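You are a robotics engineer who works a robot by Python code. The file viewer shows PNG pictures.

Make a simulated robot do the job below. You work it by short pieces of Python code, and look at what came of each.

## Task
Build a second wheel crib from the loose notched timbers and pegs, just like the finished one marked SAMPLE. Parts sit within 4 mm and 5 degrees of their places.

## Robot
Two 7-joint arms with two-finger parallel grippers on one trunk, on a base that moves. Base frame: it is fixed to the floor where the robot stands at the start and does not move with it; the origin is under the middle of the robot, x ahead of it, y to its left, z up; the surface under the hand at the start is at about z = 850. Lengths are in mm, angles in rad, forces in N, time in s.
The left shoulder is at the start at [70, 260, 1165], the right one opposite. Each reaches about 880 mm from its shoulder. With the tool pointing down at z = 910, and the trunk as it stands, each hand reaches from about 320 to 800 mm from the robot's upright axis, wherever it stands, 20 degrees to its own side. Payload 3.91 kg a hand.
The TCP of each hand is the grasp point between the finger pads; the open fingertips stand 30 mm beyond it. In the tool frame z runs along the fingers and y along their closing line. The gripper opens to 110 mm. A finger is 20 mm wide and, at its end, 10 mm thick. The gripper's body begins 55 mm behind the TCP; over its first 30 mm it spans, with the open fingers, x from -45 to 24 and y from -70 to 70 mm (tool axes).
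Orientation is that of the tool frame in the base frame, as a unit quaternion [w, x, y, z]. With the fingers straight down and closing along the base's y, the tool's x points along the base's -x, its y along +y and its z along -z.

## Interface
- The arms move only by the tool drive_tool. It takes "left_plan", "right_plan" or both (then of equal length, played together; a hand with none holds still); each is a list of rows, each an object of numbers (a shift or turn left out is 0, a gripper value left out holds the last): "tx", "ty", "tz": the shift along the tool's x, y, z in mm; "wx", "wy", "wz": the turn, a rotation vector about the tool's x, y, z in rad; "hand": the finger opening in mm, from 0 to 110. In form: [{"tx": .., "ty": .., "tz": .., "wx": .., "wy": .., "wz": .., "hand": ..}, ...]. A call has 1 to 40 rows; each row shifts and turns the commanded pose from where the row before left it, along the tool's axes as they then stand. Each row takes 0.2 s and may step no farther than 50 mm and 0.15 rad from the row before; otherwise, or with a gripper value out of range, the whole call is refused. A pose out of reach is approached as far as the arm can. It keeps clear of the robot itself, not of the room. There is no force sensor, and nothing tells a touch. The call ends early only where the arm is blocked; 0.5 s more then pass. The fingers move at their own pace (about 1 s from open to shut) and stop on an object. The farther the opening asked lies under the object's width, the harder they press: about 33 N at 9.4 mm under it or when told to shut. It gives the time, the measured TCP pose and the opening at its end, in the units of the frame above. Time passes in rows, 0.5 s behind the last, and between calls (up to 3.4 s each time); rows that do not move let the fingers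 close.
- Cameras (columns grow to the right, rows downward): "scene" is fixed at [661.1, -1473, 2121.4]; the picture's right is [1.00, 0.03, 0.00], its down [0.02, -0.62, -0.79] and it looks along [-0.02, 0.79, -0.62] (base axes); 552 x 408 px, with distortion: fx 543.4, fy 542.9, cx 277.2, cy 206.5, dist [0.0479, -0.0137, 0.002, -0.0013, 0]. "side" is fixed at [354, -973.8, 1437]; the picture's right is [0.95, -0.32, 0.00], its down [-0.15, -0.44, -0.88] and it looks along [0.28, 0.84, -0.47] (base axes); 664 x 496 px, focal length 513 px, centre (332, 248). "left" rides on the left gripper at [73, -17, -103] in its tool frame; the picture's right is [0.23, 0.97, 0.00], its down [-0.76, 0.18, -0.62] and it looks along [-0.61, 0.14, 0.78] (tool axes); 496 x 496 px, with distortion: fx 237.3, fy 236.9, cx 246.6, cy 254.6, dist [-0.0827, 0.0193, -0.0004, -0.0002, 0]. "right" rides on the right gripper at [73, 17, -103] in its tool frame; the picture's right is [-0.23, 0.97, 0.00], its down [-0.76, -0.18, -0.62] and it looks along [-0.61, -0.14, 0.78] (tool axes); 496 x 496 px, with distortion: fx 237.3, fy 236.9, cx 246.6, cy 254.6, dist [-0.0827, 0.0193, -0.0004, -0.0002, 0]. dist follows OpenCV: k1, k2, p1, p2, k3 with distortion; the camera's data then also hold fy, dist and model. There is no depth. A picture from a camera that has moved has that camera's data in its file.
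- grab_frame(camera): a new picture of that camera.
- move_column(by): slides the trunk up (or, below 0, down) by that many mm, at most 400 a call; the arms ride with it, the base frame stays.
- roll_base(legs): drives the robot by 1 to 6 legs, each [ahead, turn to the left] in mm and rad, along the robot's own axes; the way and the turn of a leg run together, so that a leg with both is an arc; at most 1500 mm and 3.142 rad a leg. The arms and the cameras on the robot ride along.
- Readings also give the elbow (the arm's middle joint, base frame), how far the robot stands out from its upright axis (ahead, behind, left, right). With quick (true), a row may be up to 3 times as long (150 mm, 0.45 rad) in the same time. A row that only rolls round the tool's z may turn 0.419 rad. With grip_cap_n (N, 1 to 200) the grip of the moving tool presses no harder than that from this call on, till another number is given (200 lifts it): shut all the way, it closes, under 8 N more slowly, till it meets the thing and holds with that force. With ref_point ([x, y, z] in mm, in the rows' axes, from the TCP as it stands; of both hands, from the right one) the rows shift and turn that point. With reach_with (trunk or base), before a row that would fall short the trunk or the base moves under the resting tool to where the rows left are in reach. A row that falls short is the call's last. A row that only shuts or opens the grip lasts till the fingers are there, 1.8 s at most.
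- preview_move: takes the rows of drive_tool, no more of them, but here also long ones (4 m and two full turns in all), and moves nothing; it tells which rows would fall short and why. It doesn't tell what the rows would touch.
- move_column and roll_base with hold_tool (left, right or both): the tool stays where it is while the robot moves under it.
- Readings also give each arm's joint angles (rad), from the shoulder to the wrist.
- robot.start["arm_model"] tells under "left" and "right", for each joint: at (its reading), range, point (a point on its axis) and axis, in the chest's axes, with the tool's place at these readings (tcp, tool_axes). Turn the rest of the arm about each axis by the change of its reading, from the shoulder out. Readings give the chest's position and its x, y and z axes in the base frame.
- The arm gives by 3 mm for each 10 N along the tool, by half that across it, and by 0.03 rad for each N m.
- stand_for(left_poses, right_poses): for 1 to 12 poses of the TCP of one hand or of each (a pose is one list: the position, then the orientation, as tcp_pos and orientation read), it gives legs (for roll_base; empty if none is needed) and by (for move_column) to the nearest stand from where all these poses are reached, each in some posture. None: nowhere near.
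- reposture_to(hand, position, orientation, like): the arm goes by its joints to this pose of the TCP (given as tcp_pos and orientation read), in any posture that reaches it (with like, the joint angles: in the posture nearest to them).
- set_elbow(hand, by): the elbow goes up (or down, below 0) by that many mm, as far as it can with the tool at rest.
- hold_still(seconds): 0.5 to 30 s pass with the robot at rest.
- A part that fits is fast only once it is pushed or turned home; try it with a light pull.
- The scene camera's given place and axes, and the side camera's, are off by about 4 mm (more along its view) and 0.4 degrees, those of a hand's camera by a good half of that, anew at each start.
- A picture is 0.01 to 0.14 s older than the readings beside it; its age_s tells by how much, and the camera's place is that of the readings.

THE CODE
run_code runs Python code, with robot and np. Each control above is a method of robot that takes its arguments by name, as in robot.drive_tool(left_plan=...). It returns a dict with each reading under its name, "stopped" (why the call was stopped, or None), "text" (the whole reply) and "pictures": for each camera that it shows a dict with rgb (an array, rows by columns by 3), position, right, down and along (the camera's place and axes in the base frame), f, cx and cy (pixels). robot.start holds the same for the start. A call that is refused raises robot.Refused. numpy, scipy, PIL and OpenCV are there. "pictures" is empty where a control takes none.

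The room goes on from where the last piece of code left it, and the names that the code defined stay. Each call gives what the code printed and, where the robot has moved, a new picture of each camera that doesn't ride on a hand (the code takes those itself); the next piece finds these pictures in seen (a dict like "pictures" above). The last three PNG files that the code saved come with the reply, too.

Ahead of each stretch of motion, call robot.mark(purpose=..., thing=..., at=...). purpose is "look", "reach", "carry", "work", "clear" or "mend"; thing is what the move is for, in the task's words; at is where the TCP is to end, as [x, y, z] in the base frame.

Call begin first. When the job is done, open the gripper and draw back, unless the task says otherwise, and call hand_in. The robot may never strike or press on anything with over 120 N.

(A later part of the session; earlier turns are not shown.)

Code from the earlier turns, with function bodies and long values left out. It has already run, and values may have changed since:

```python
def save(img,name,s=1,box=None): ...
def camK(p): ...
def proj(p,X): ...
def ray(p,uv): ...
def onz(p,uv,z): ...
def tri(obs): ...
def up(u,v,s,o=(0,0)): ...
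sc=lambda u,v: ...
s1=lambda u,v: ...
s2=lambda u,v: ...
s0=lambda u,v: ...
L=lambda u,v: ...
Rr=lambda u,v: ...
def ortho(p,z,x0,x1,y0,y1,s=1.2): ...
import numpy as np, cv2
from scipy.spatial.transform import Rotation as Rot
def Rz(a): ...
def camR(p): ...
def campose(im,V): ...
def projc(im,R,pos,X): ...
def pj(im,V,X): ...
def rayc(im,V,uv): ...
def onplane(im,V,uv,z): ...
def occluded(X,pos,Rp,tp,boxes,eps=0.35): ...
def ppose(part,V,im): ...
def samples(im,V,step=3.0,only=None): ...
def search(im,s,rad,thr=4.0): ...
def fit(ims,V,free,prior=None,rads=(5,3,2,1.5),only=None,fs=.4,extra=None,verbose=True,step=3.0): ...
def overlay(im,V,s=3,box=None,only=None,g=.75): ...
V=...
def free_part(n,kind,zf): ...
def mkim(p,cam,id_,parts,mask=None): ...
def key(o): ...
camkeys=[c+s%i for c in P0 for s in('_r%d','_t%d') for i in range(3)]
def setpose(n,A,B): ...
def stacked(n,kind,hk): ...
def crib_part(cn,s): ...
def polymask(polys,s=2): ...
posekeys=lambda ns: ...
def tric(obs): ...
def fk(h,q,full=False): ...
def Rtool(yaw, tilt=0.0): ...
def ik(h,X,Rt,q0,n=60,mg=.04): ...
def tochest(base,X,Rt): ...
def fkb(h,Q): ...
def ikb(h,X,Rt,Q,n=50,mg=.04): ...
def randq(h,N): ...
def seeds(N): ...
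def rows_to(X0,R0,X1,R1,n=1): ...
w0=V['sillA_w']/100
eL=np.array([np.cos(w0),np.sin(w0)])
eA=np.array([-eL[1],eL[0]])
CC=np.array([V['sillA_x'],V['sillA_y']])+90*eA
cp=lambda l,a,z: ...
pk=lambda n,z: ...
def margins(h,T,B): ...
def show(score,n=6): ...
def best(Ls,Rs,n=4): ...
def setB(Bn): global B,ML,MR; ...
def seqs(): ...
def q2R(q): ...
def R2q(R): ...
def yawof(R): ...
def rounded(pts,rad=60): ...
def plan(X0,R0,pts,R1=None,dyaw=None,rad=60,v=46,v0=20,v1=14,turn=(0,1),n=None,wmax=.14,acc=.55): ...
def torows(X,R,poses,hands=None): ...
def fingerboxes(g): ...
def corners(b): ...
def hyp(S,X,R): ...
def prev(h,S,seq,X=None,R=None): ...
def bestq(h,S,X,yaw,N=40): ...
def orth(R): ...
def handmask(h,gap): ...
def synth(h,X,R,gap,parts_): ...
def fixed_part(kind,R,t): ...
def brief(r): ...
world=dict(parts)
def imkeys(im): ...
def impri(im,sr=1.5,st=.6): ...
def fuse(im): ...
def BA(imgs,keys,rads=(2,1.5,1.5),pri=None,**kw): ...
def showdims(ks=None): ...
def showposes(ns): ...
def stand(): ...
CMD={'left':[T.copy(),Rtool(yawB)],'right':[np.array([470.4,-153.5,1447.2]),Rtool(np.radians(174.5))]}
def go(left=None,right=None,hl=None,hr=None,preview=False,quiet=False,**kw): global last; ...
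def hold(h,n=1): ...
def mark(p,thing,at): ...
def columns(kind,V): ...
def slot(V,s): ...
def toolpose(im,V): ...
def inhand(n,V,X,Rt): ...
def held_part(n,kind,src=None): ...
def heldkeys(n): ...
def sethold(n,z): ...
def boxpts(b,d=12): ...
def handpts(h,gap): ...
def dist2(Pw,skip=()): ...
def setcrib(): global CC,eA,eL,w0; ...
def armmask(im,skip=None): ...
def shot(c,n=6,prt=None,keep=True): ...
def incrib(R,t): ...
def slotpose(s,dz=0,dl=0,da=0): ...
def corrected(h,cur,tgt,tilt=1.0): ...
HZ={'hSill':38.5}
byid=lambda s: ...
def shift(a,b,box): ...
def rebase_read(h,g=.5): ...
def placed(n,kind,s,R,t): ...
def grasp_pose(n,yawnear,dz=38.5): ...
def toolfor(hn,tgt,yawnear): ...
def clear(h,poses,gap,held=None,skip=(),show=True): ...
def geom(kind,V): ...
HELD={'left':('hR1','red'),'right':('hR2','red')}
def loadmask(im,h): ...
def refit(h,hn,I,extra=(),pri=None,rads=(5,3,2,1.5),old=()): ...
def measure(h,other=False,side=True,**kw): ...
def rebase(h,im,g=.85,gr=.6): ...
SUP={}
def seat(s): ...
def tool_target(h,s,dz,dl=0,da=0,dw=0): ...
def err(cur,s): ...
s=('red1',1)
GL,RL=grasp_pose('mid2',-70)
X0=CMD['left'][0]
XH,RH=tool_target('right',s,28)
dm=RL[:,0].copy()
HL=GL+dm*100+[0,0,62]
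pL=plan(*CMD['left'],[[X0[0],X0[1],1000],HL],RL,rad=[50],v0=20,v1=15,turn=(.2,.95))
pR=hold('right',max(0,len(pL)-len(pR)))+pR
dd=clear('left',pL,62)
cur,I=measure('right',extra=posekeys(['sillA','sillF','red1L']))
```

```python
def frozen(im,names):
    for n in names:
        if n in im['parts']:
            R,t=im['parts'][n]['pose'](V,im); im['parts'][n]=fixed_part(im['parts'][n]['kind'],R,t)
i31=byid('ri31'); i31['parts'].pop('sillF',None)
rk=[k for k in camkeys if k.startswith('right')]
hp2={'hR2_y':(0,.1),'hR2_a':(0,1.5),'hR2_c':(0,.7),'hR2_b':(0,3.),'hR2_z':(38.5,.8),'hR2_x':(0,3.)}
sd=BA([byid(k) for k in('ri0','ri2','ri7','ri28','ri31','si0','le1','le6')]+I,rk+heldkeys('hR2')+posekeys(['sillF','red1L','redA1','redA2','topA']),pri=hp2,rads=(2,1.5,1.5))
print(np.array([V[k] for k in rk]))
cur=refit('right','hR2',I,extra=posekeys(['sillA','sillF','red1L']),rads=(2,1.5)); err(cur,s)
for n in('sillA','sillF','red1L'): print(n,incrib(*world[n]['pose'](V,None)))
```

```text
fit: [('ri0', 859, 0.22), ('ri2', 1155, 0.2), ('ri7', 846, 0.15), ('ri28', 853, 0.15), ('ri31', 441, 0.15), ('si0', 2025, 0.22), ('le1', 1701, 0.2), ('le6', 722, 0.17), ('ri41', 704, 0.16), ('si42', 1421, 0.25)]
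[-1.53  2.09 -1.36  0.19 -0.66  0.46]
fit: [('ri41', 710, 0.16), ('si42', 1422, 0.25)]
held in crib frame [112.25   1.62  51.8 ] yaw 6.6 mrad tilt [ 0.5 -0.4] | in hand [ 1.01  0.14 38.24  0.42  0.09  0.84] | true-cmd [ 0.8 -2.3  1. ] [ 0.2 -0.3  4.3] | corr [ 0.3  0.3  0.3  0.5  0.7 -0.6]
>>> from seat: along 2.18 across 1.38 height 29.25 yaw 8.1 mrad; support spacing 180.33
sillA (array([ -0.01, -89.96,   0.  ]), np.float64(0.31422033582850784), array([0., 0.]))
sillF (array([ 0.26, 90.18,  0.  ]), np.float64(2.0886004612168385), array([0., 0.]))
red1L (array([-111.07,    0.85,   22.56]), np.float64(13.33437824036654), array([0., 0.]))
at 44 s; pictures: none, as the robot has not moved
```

```python
def setcribpose(n,l,a,w,base=0):
    p=CC+l*eL+a*eA; V[n+'_x'],V[n+'_y']=p; V[n+'_w']=(w0+base+w*1e-3)*100
setcribpose('red1L',-110.7,.5,3.9,np.pi/2)
def lower(h,s,zs,**kw):
    ps=[tool_target(h,s,z,**kw) for z in zs]
    go(**{h:ps})
def insert(h,s,I,stages=((25,21.5,18.5),(13,10.5,7.5)),first=(.85,.6),press=2.0,other=False,extra=()):
    g=first
    for zs in stages:
        rebase(h,I[0],*g); g=(.6,.4)
        lower(h,s,zs); cur,I=measure(h,rads=(3,2,1.5),other=other,extra=extra); e=err(cur,s)
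        if e[2]>zs[-1]+2.0: print('BLOCKED'); return False,cur,I
    X,R=CMD[h]; z=e[2]; c=-.5*np.r_[e[0]*eL+e[1]*eA,0]
    go(**{h:[(X+c-[0,0,z*.7],R),(X+c-[0,0,z+press],R)]})
    cur,I=measure(h,rads=(3,2,1.5),other=other,extra=extra); e=err(cur,s)
    return abs(e[2])<1.5,cur,I
ok,cur,I=insert('right',s,I); print(ok)
save(overlay(I[1],V,6,(190,200,460,420)),'b.png')
```

```text
t45.3 right n3 cmd [ 595.  -283.5  929.2] yaw 16.63 read-cmd [-0.6  1.6 -1.9] [4.  0.6 0.6] gap 39.9 chest 1398.7 [ 1.39  0.3  -2.08  1.7  -1.02 -0.24 -0.58]
fit: [('ri43', 604, 0.21), ('si44', 1402, 0.24)]
held in crib frame [107.89  -0.11  39.52] yaw -0.7 mrad tilt [2.7 0.6] | in hand [ 0.95  0.06 38.56  0.29 -1.01  0.18] | true-cmd [-0.9  1.8 -1.2] [2.4 0.3 0.1] | corr [ 0.1  0.5  0.4 -0.   0.3 -0. ]
>>> from seat: along -2.18 across -0.36 height 16.96 yaw 0.8 mrad; support spacing 180.33
t46.3 right n3 cmd [ 595.1 -283.5  918.5] yaw 16.59 read-cmd [ 0.4  1.2 -0.5] [ 2.3 -1.7  1.5] gap 39.9 chest 1398.8 [ 1.37  0.3  -2.09  1.68 -1.01 -0.25 -0.6 ]
fit: [('ri45', 566, 0.2), ('si46', 1372, 0.24)]
held in crib frame [109.37   0.74  30.1 ] yaw 0.7 mrad tilt [ 1.3 -4.1] | in hand [ 1.06  0.14 38.43  0.32  0.75  0.5 ] | true-cmd [ 0.   0.8 -0.1] [ 1.9 -2.9  2.5] | corr [ 0.8 -0.   0.3 -0.4  0.2 -0.3]
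>>> from seat: along -0.70 across 0.50 height 7.54 yaw 2.1 mrad; support spacing 180.33
t47.0 right n2 cmd [ 595.  -283.9  909. ] yaw 16.59 read-cmd [0.3 0.3 2.7] [2.  0.3 1.5] gap 39.9 chest 1400.4 [ 1.35  0.3  -2.09  1.65 -1.   -0.25 -0.62]
fit: [('ri47', 651, 0.21), ('si48', 1356, 0.24)]
held in crib frame [110.67   0.24  22.8 ] yaw -0.1 mrad tilt [ 0.1 -0.7] | in hand [ 1.02  0.16 38.23  0.44 -0.12  0.87] | true-cmd [ 0.2 -0.1  2. ] [-0.1 -0.9  2.1] | corr [1.1 1.7 0.7 0.1 0.1 0.1]
>>> from seat: along 0.60 across 0.00 height 0.25 yaw 1.4 mrad; support spacing 180.33
True
at 47 s; pictures: scene, side, b.png
```

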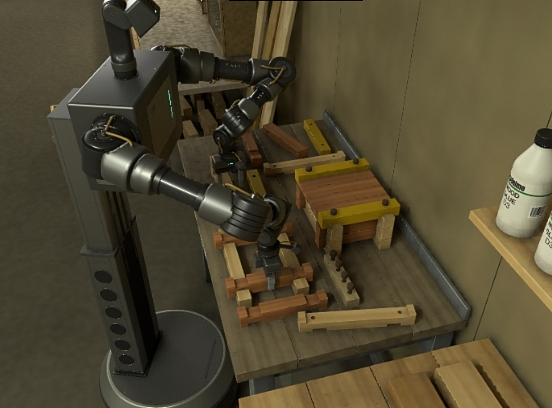

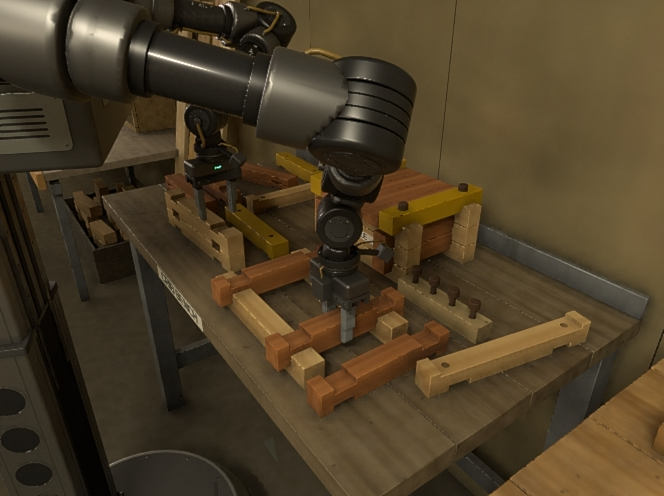

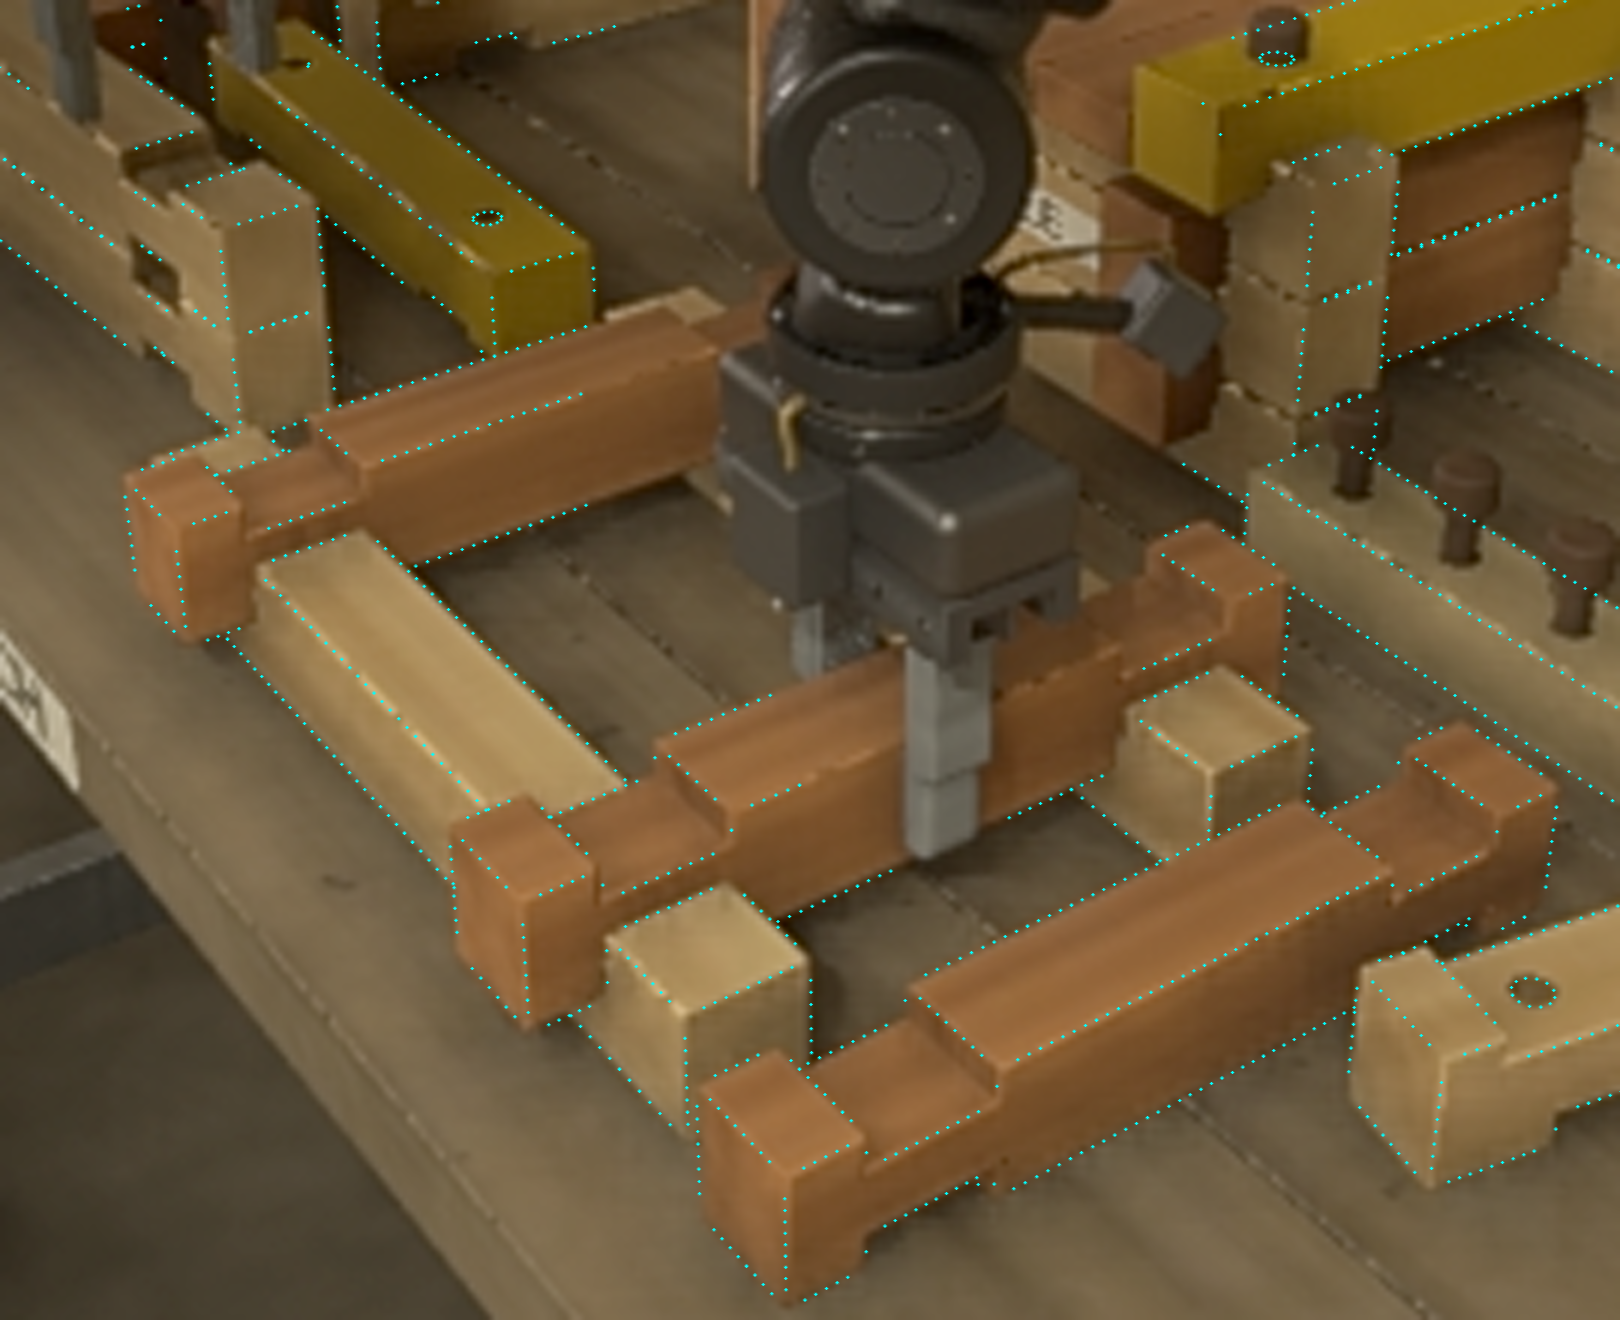

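```python
placed('red1R','red',s,*cur); HELD['right']=None
ERR={'left':[np.array([.25,.15,-.3,0,-1,1])]*4,'right':[np.array([.2,-.3,-.2,1,-1,1.5])]*3}; LASTE={'left':None,'right':None}
def note_err(h,im,keep=True):
    X,Rt=toolpose(im,V); e=np.r_[X-CMD[h][0],Rot.from_matrix(Rt@CMD[h][1].T).as_rotvec()*1e3]
    LASTE[h]=e
    if keep: ERR[h].append(e)
    return e
def bias(h,rho=.35):
    m=np.mean(ERR[h][-10:],0)
    return m if LASTE[h] is None else m+rho*(LASTE[h]-m)
def unb(h,X,R,rho=.35):
    b=bias(h,rho); return X-b[:3],Rot.from_rotvec(-b[3:]*1e-3).as_matrix()@R
a=shot('left'); sd=BA([a,byid('le1'),byid('le0'),byid('si0')],posekeys(['mid1','mid2']),rads=(3,2,1.5)); print(note_err('left',a,False)); showposes(['mid1','mid2'])
GL,RL=grasp_pose('mid2',-70); GLc,RLc=unb('left',GL,RL,.5)
pL=plan(*CMD['left'],[GLc+dm*65+[0,0,22],GLc],RLc,rad=40,v=30,v0=15,v1=10)
GR,RR=grasp_pose('redA1',17); HR=np.r_[GR[:2],1090]; X0=CMD['right'][0]
pR=plan(*CMD['right'],[[X0[0],X0[1],1000],HR],RR,rad=50,v0=20)
pL=hold('left',max(0,len(pR)-len(pL)))+pL
clear('left',pL,62); clear('right',pR,62)
mark('clear','right cross timber, second course',HR)
last=robot.drive_tool(right_plan=[dict(hand=62)])
mark('reach','long timber, third course',GL)
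go(left=pL,right=pR)
b=shot('right'); c=shot('side'); a=shot('left')
crib_parts=['sillA','sillF','red1L','red1R']
def tight(ns,sx=.5,sw=.3): return {k:(V[k],sw if k.endswith('_w') else sx) for k in posekeys(ns)}
sd=BA([b,c],posekeys(crib_parts+['redA1']),pri=tight(crib_parts),rads=(3,2,1.5))
def showcrib(ns):
    for n in ns: d,ye,_=incrib(*world[n]['pose'](V,None)); print(n,d[:2],'yaw %.1f'%ye,end=' | ')
    print()
showcrib(crib_parts)
sd=BA([a],[],rads=(3,2,1.5)); X,Rt=toolpose(a,V); R,t=world['mid2']['pose'](V,None); print('mid2 in tool',Rt.T@(t-X),(Rt.T@R)[1,0])
save(overlay(a,V,3,(0,0,496,400)),'a.png'); save(overlay(b,V,4,(0,0,350,300)),'b.png')
```

```text
fit: [('le49', 633, 0.2), ('le1', 1698, 0.19), ('le0', 1446, 0.21), ('si0', 2024, 0.22)]
[-0.48  0.57 -1.65 -2.65 -0.83 -2.88]
mid1 409.0 197.6 -69.96 | mid2 408.5 197.4 -70.02 | 
clear left mid2:28 mid2:18 mid2:11 mid2:11 mid2:11 mid2:11 mid2:11
clear right red1R:11 red1R:24 red1R:60 red1R:90 red1R:116 red1R:136 red1R:149
t49.6 left n7 cmd [408.6 197.  933.8] yaw -69.96 read-cmd [ 1.2  1.7 -1.3] [-2.5 -2.5 -4.3] gap 61.9 chest 1400.4 [ 1.16  0.87 -2.19  2.39 -1.03 -0.85 -1.34]
t49.6 right n7 cmd [ 638.7 -377.2 1090. ] yaw 16.97 read-cmd [-0.9  1.   0.2] [ 2.   0.3 -5.1] gap 62.1 chest 1400.4 [ 1.74  0.55 -2.03  1.85 -1.18  0.04 -0.68]
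fit: [('ri50', 1028, 0.17), ('si51', 1581, 0.23)]
sillA [  0.02 -89.98] yaw -0.4 | sillF [-0.12 89.87] yaw 2.5 | red1L [-110.4     0.42] yaw 4.9 | red1R [110.53  -0.07] yaw 0.4 | 
fit: [('le52', 642, 0.27)]
mid2 in tool [-0.1  -0.54 38.75] -0.003221145045852082
at 50 s; pictures: scene, side, a.png, b.png
```

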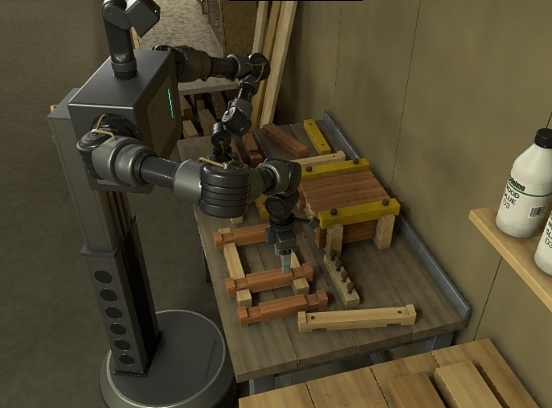

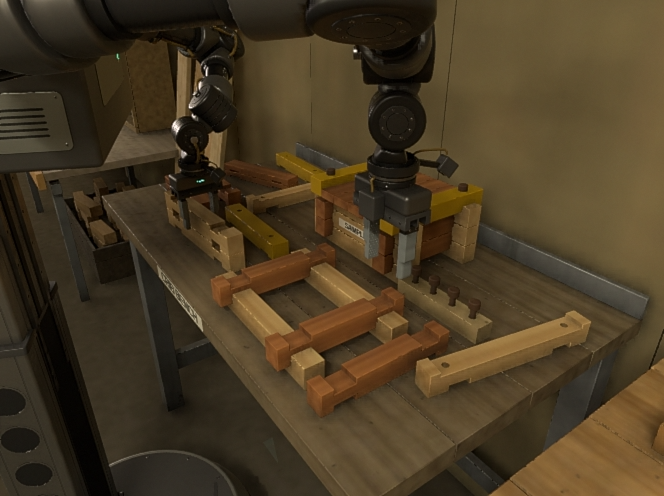

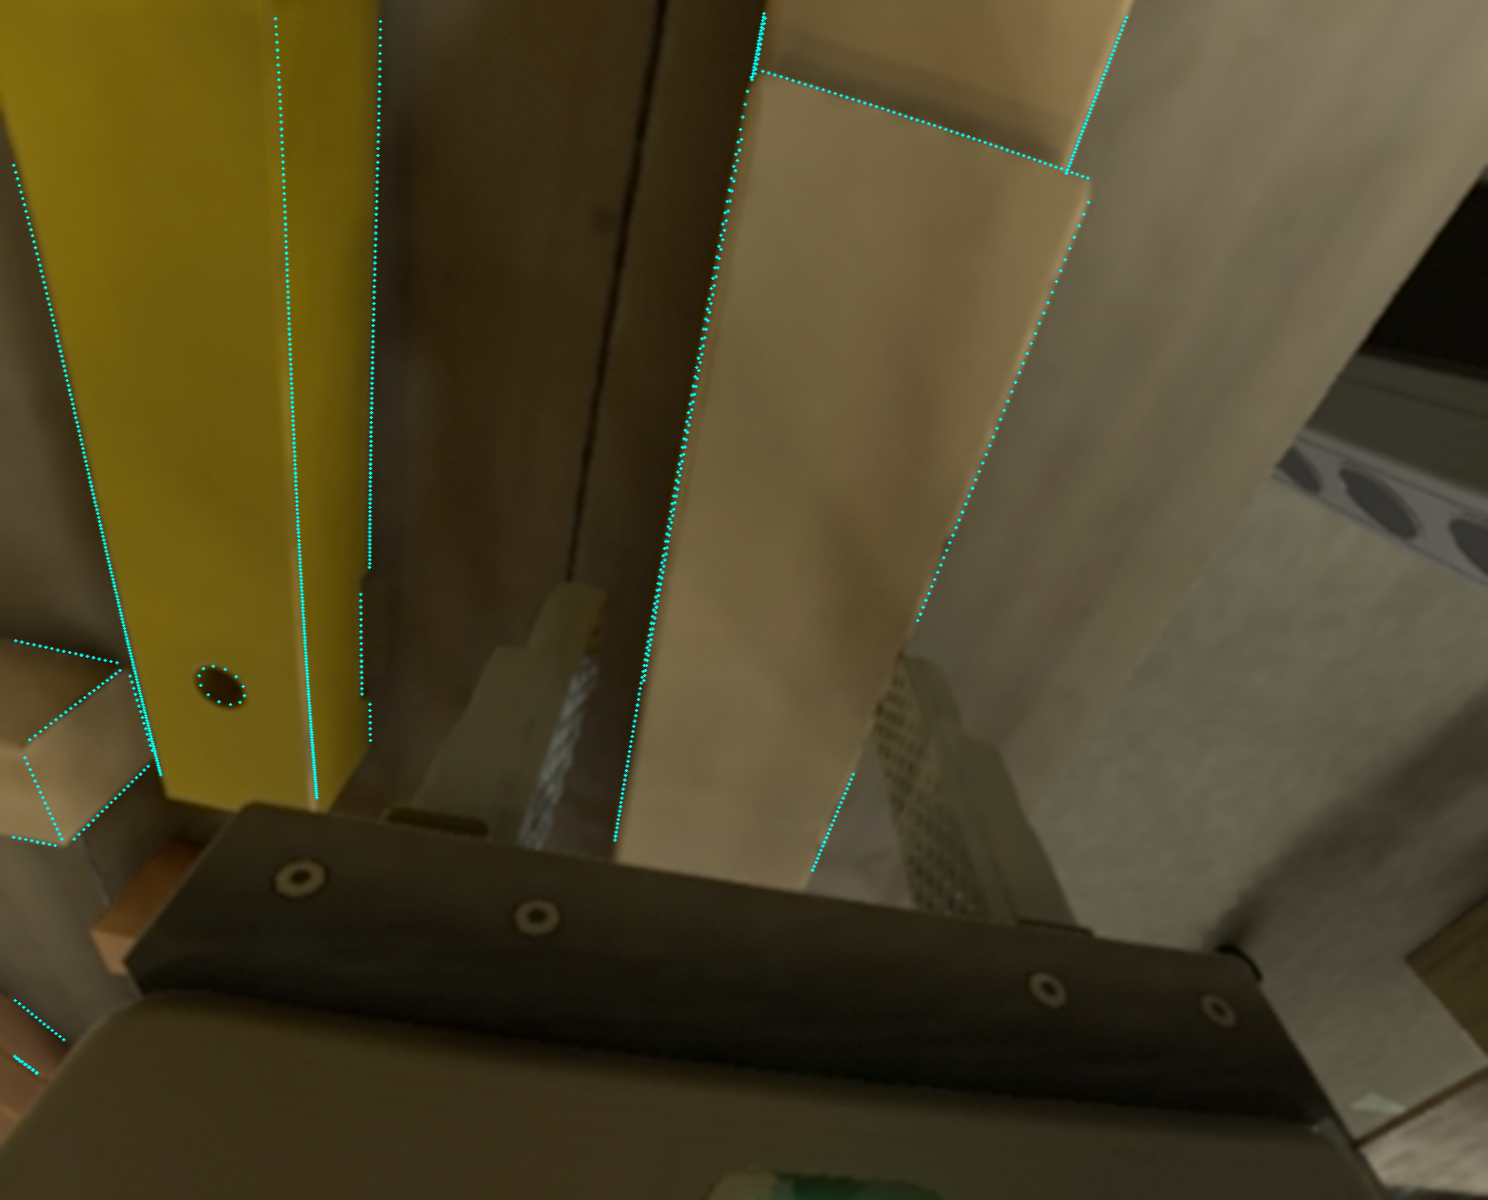

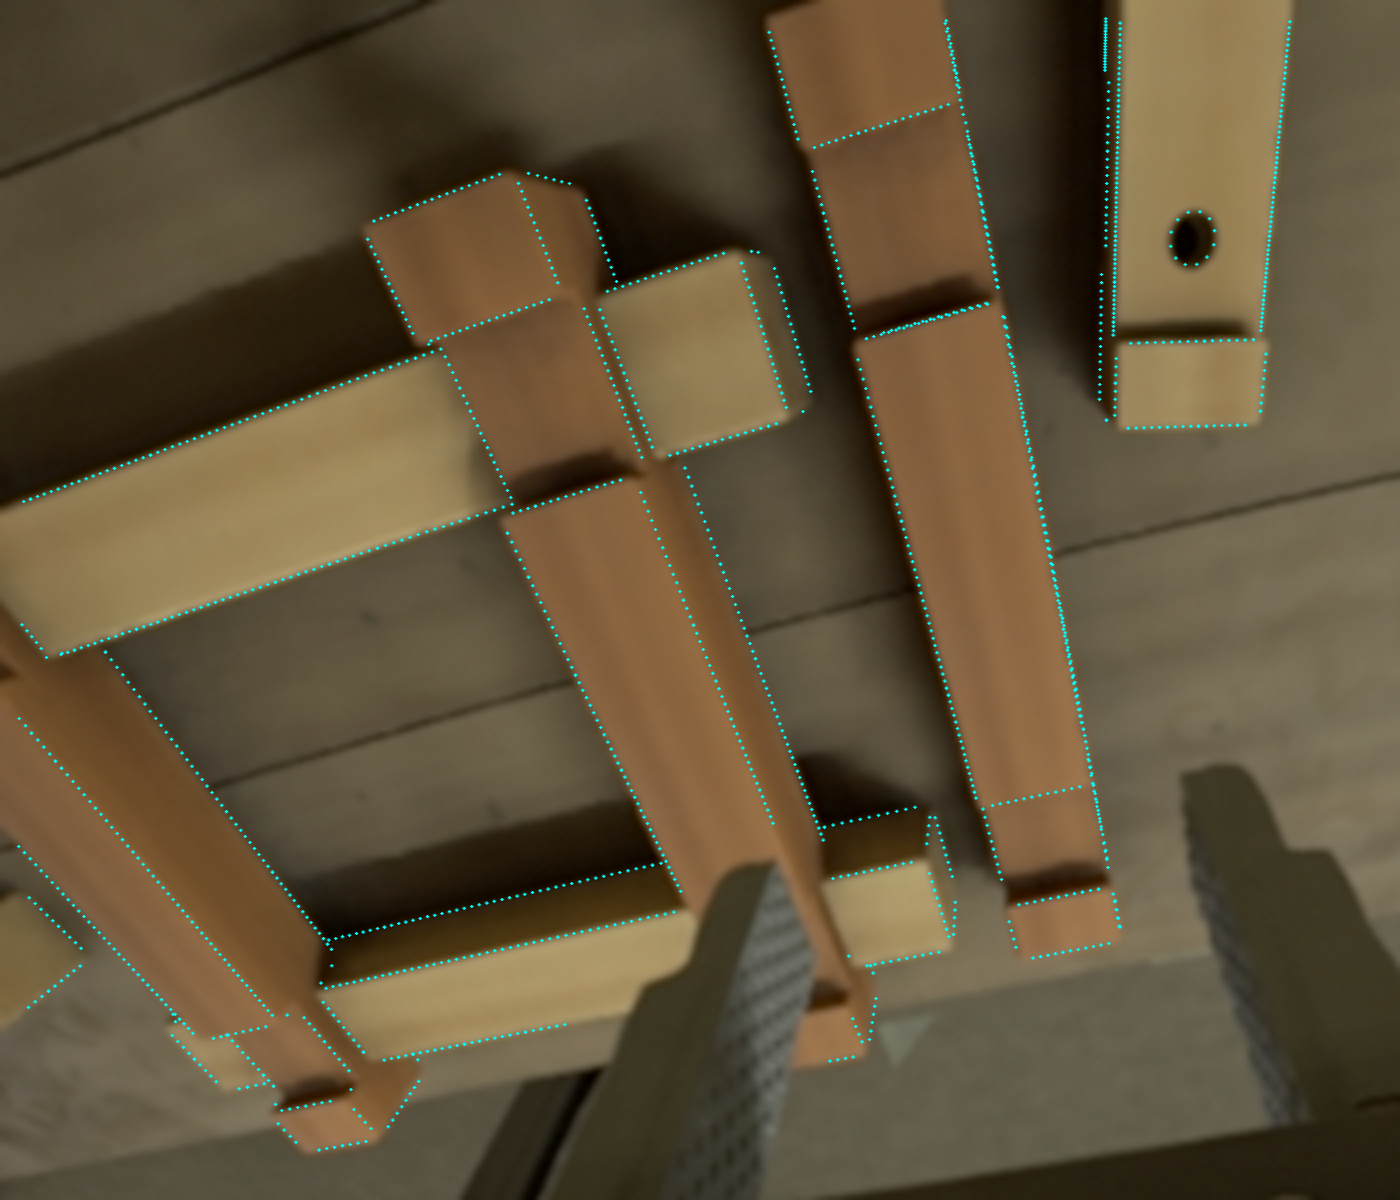

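```python
last=robot.drive_tool(left_plan=[dict(hand=0)]); print(last['left_finger_gap'])
def took(h,n,hn,kind,z=38.5):
    world.pop(n); sethold(hn,z); HZ[hn]=z; HELD[h]=(hn,kind); LASTE[h]=None
took('left','mid2','hM1','mid'); SUP['mid']=('red1L','red1R'); s=('mid',1)
XH,RH=unb('left',*tool_target('left',s,28)); X0=CMD['left'][0]
pL=plan(*CMD['left'],[X0+[0,0,22],X0+[100,-25,55],[600,0,995],XH+[0,0,32],XH],RH,rad=[20,80,80,28],v0=10,v1=8,turn=(.1,.8))
dd=clear('left',pL,40,HELD['left']); print(min(np.linalg.norm(a[0]-CMD['right'][0]) for a in pL))
assert min(dd[:-2])>8
mark('carry','far long timber, third course',XH-[0,0,28])
go(left=pL)
cur,I=measure('left',other=True,extra=posekeys(['red1L','red1R'])); err(cur,s); showcrib(crib_parts)
save(overlay(I[0],V,3,(0,0,496,400)),'a.png'); save(overlay(I[1],V,4,(0,0,350,300)),'b.png')
```

```text
39.8
clear left mid1:14 mid1:29 mid1:41 red1L:51 red1L:34 red1L:36 red1L:38 red1L:39 red1L:39 red1R:39 red1R:39 red1R:32 red1R:16 red1R:6
254.0326421818248
t54.6 left n14 cmd [ 650.2 -152.1  961.8] yaw -73.52 read-cmd [-0.2  1.3 -1.3] [-2.8 -1.4  0.5] gap 39.8 chest 1401.4 [ 1.4  -0.1  -1.99  1.27 -1.14 -0.05 -1.35]
fit: [('le53', 1037, 0.23), ('ri54', 928, 0.16), ('si55', 1565, 0.27)]
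held in crib frame [ 0.11 89.35 72.  ] yaw -1.4 mrad tilt [-1.5 -2.3] | in hand [-0.55  0.05 38.67  1.07 -2.94 -1.05] | true-cmd [-0.3 -0.7 -1.2] [-3.9 -3.5  0.8] | corr [ 0.5 -0.3 -1.2  0.6 -0.3 -0.4]
>>> from seat: along 0.38 across -0.52 height 26.89 yaw 2.3 mrad; support spacing 220.92
sillA [  0.02 -89.98] yaw -0.4 | sillF [-0.12 89.87] yaw 2.5 | red1L [-110.27    0.36] yaw 5.2 | red1R [110.24  -0.45] yaw 0.6 |
at 55 s; pictures: scene, side, a.png, b.png
```

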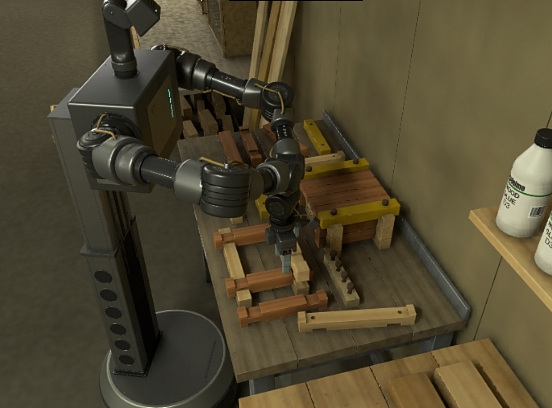

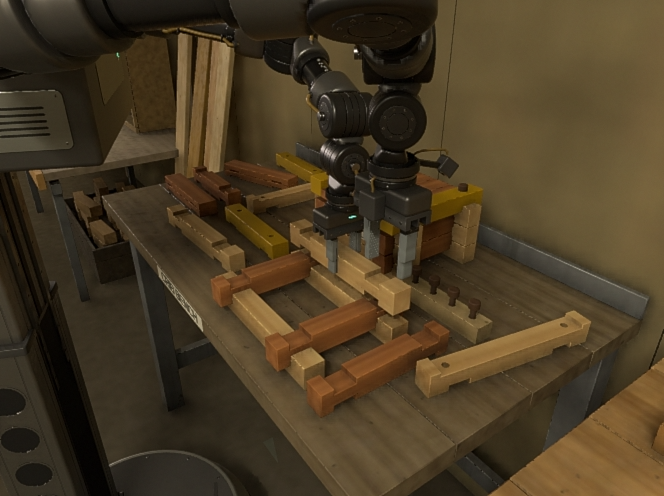

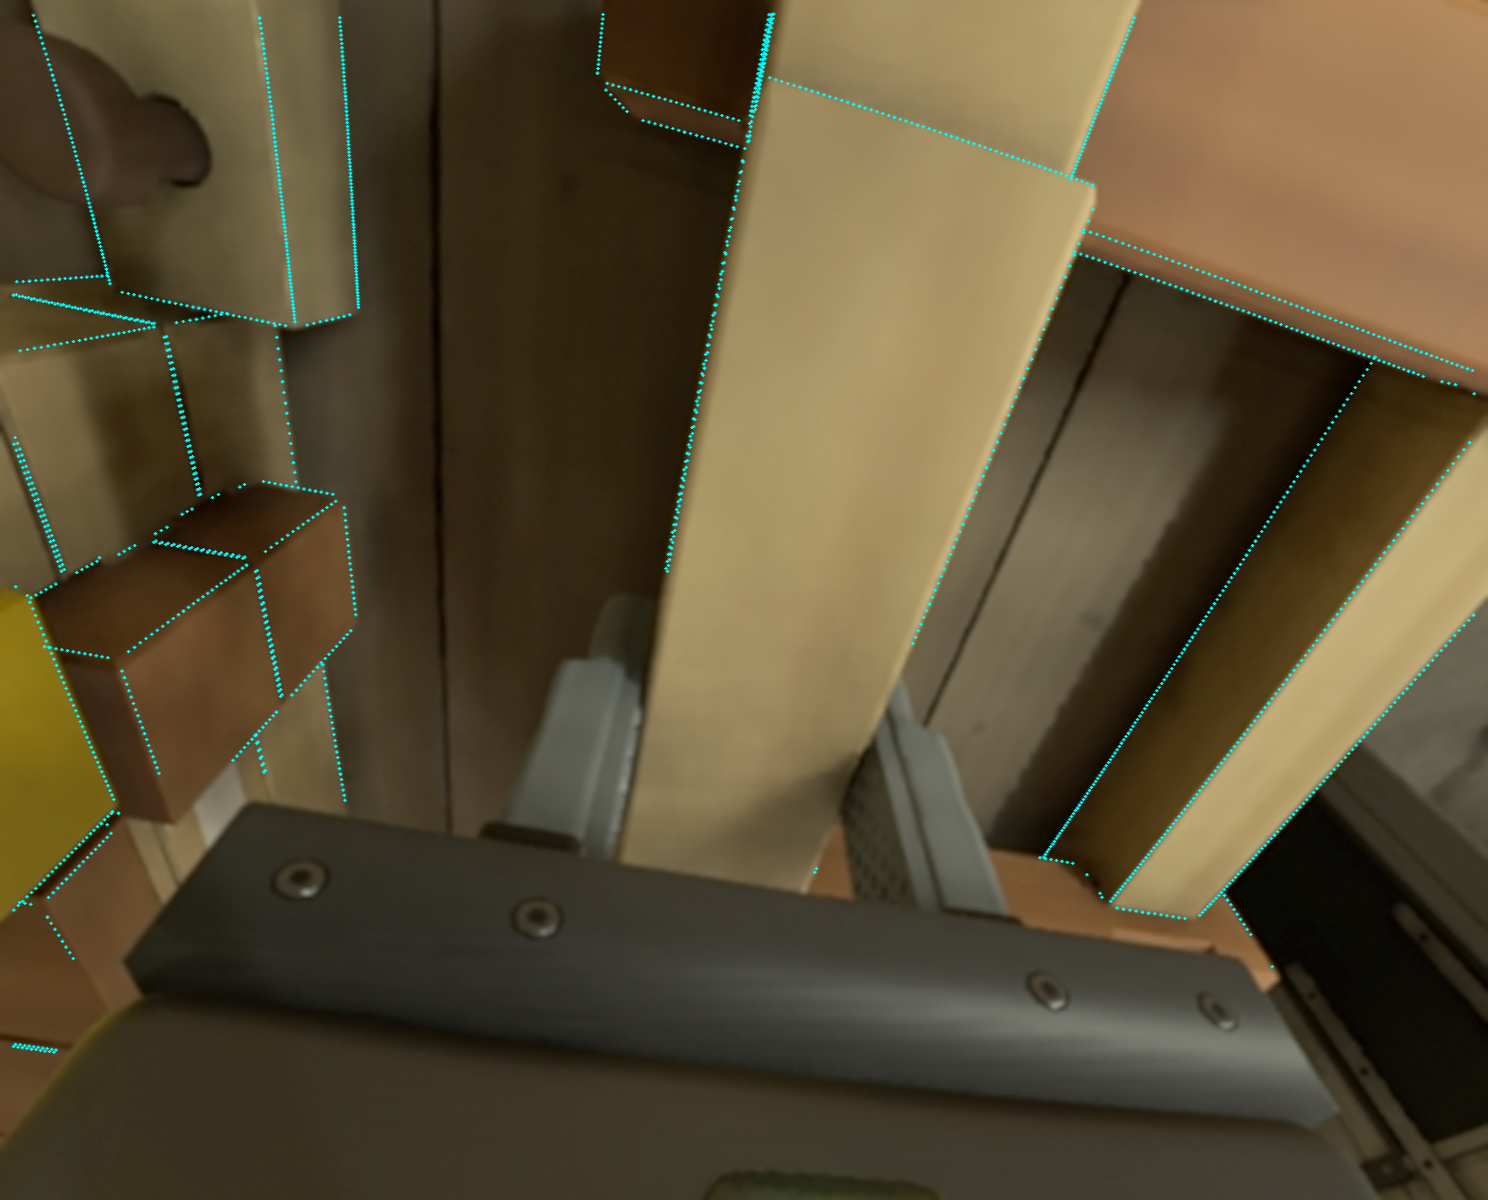

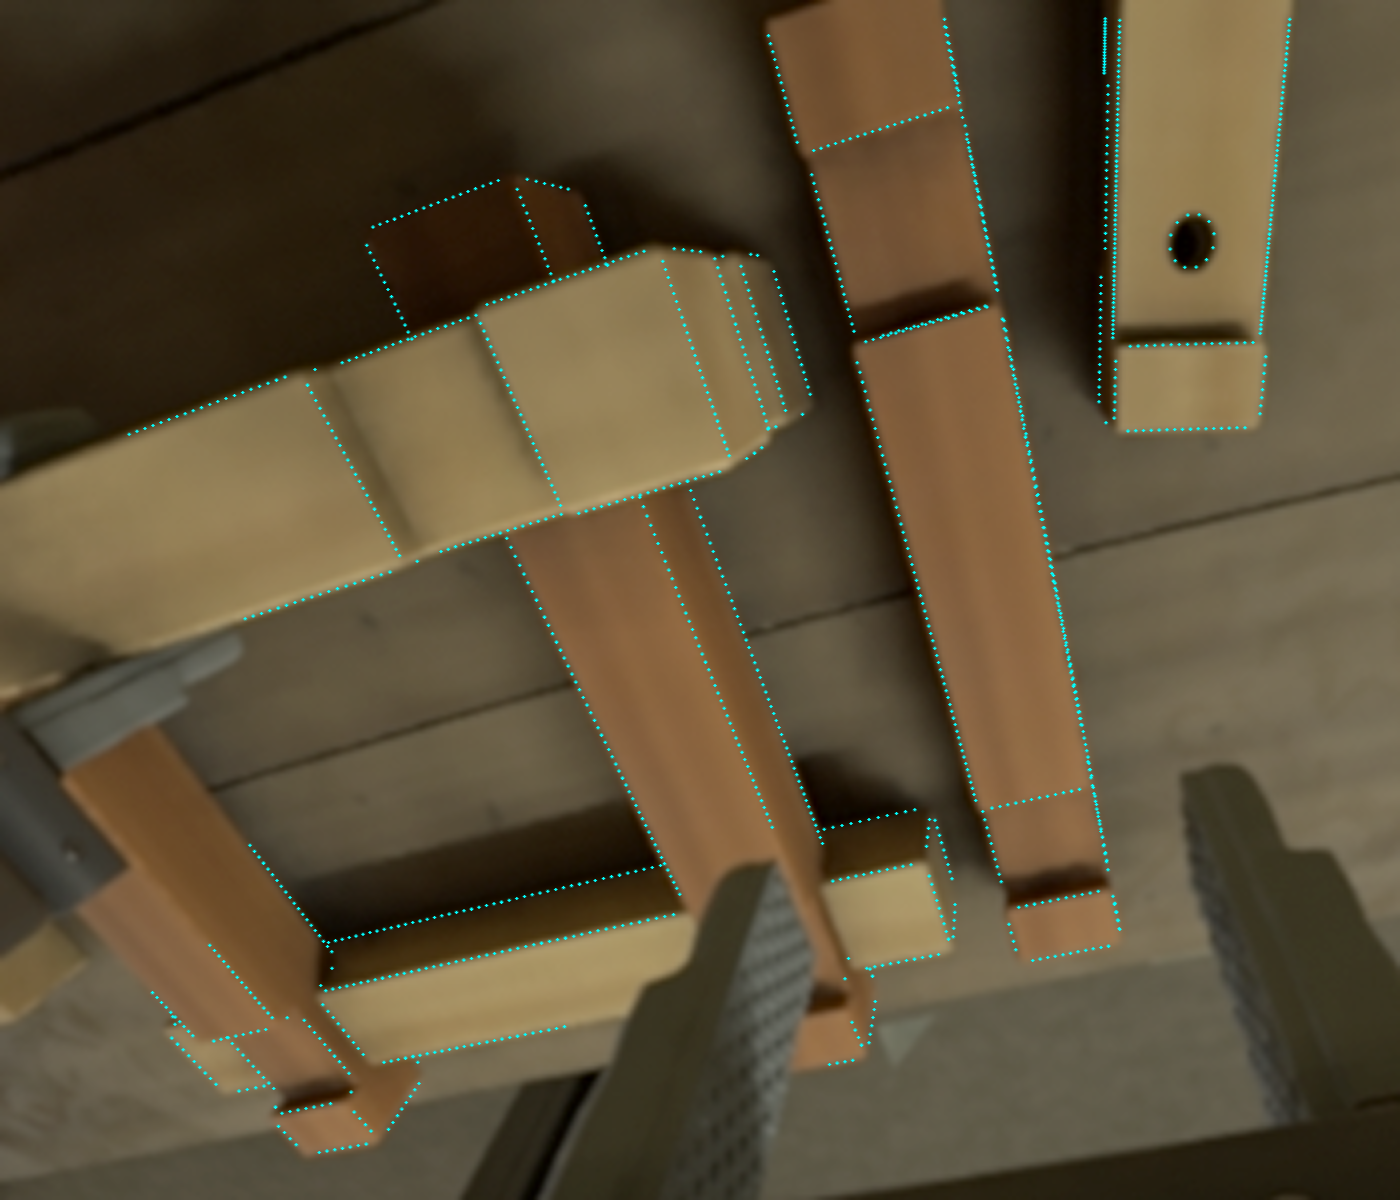

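```python
def lower(h,s,zs,rho=.35,**kw):
    ps=[unb(h,*tool_target(h,s,z,**kw),rho) for z in zs]
    go(**{h:ps})
def insert(h,s,I,stages=((25,21.5,18.5),(13,10.5,7.5)),press=2.0,other=False,extra=(),noted=False):
    for k,zs in enumerate(stages):
        if not(noted and k==0): note_err(h,I[0])
        lower(h,s,zs); cur,I=measure(h,rads=(3,2,1.5),other=other,extra=extra); e=err(cur,s)
        if e[2]>zs[-1]+2.2: print('BLOCKED'); return False,cur,I
    note_err(h,I[0]); z=e[2]; lower(h,s,(z*.3,-press))
    cur,I=measure(h,rads=(3,2,1.5),other=other,extra=extra); e=err(cur,s)
    return abs(e[2])<1.5,cur,I
ok,cur,I=insert('left',s,I,other=True); print(ok)
save(overlay(I[1],V,4,(0,0,350,300)),'a.png'); save(overlay(I[2],V,6,(190,180,460,420)),'b.png')
```

```text
t56.4 left n3 cmd [ 650.4 -152.1  952.9] yaw -73.65 read-cmd [0.9 0.7 0.2] [-5.9  5.8  5.7] gap 39.8 chest 1401.4 [ 1.39 -0.11 -2.    1.25 -1.13 -0.04 -1.37]
fit: [('le56', 934, 0.21), ('ri57', 919, 0.16), ('si58', 1571, 0.27)]
held in crib frame [-0.24 88.56 64.2 ] yaw -0.7 mrad tilt [1.9 6. ] | in hand [-0.58  0.01 38.65  1.03 -2.99 -0.65] | true-cmd [-1.  -0.6 -0.2] [-4.9  4.2  4.3] | corr [-0.4 -1.   0.4  1.5 -0.3  0.1]
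>>> from seat: along 0.04 across -1.31 height 19.09 yaw 3.0 mrad; support spacing 220.92
t57.5 left n3 cmd [ 650.8 -152.1  941.5] yaw -73.72 read-cmd [ 1.   3.3 -0.6] [-1.5  2.7  4.1] gap 39.8 chest 1401.3 [ 1.37 -0.12 -2.01  1.23 -1.11 -0.06 -1.38]
fit: [('le59', 907, 0.19), ('ri60', 922, 0.2), ('si61', 1566, 0.26)]
held in crib frame [-1.51 89.58 52.31] yaw -4.6 mrad tilt [ 3.3 -0.3] | in hand [-0.49  0.1  38.92  0.84 -2.86 -0.71] | true-cmd [-0.9  0.9 -0.4] [-2.4  1.8  1.5] | corr [-0.5 -1.7  0.7  1.2 -0.3 -0.3]
>>> from seat: along -1.23 across -0.29 height 7.20 yaw -0.9 mrad; support spacing 220.92
t58.2 left n2 cmd [ 650.9 -152.7  932.4] yaw -73.67 read-cmd [0.1 1.5 1.5] [-0.7  2.1  3.2] gap 39.8 chest 1402.4 [ 1.35 -0.12 -2.02  1.2  -1.1  -0.05 -1.4 ]
fit: [('le62', 888, 0.22), ('ri63', 924, 0.18), ('si64', 1561, 0.26)]
held in crib frame [-0.1  89.39 45.8 ] yaw -1.9 mrad tilt [ 0.8 -0.9] | in hand [-0.52  0.04 38.63  0.8  -1.06 -0.4 ] | true-cmd [-0.9 -0.   2. ] [-2.2  0.3  3.6] | corr [ 0.7  0.5 -1.2  0.9 -0.4 -0.2]
>>> from seat: along 0.18 across -0.48 height 0.69 yaw 1.8 mrad; support spacing 220.92
True
at 58 s; pictures: scene, side, a.png, b.png
```

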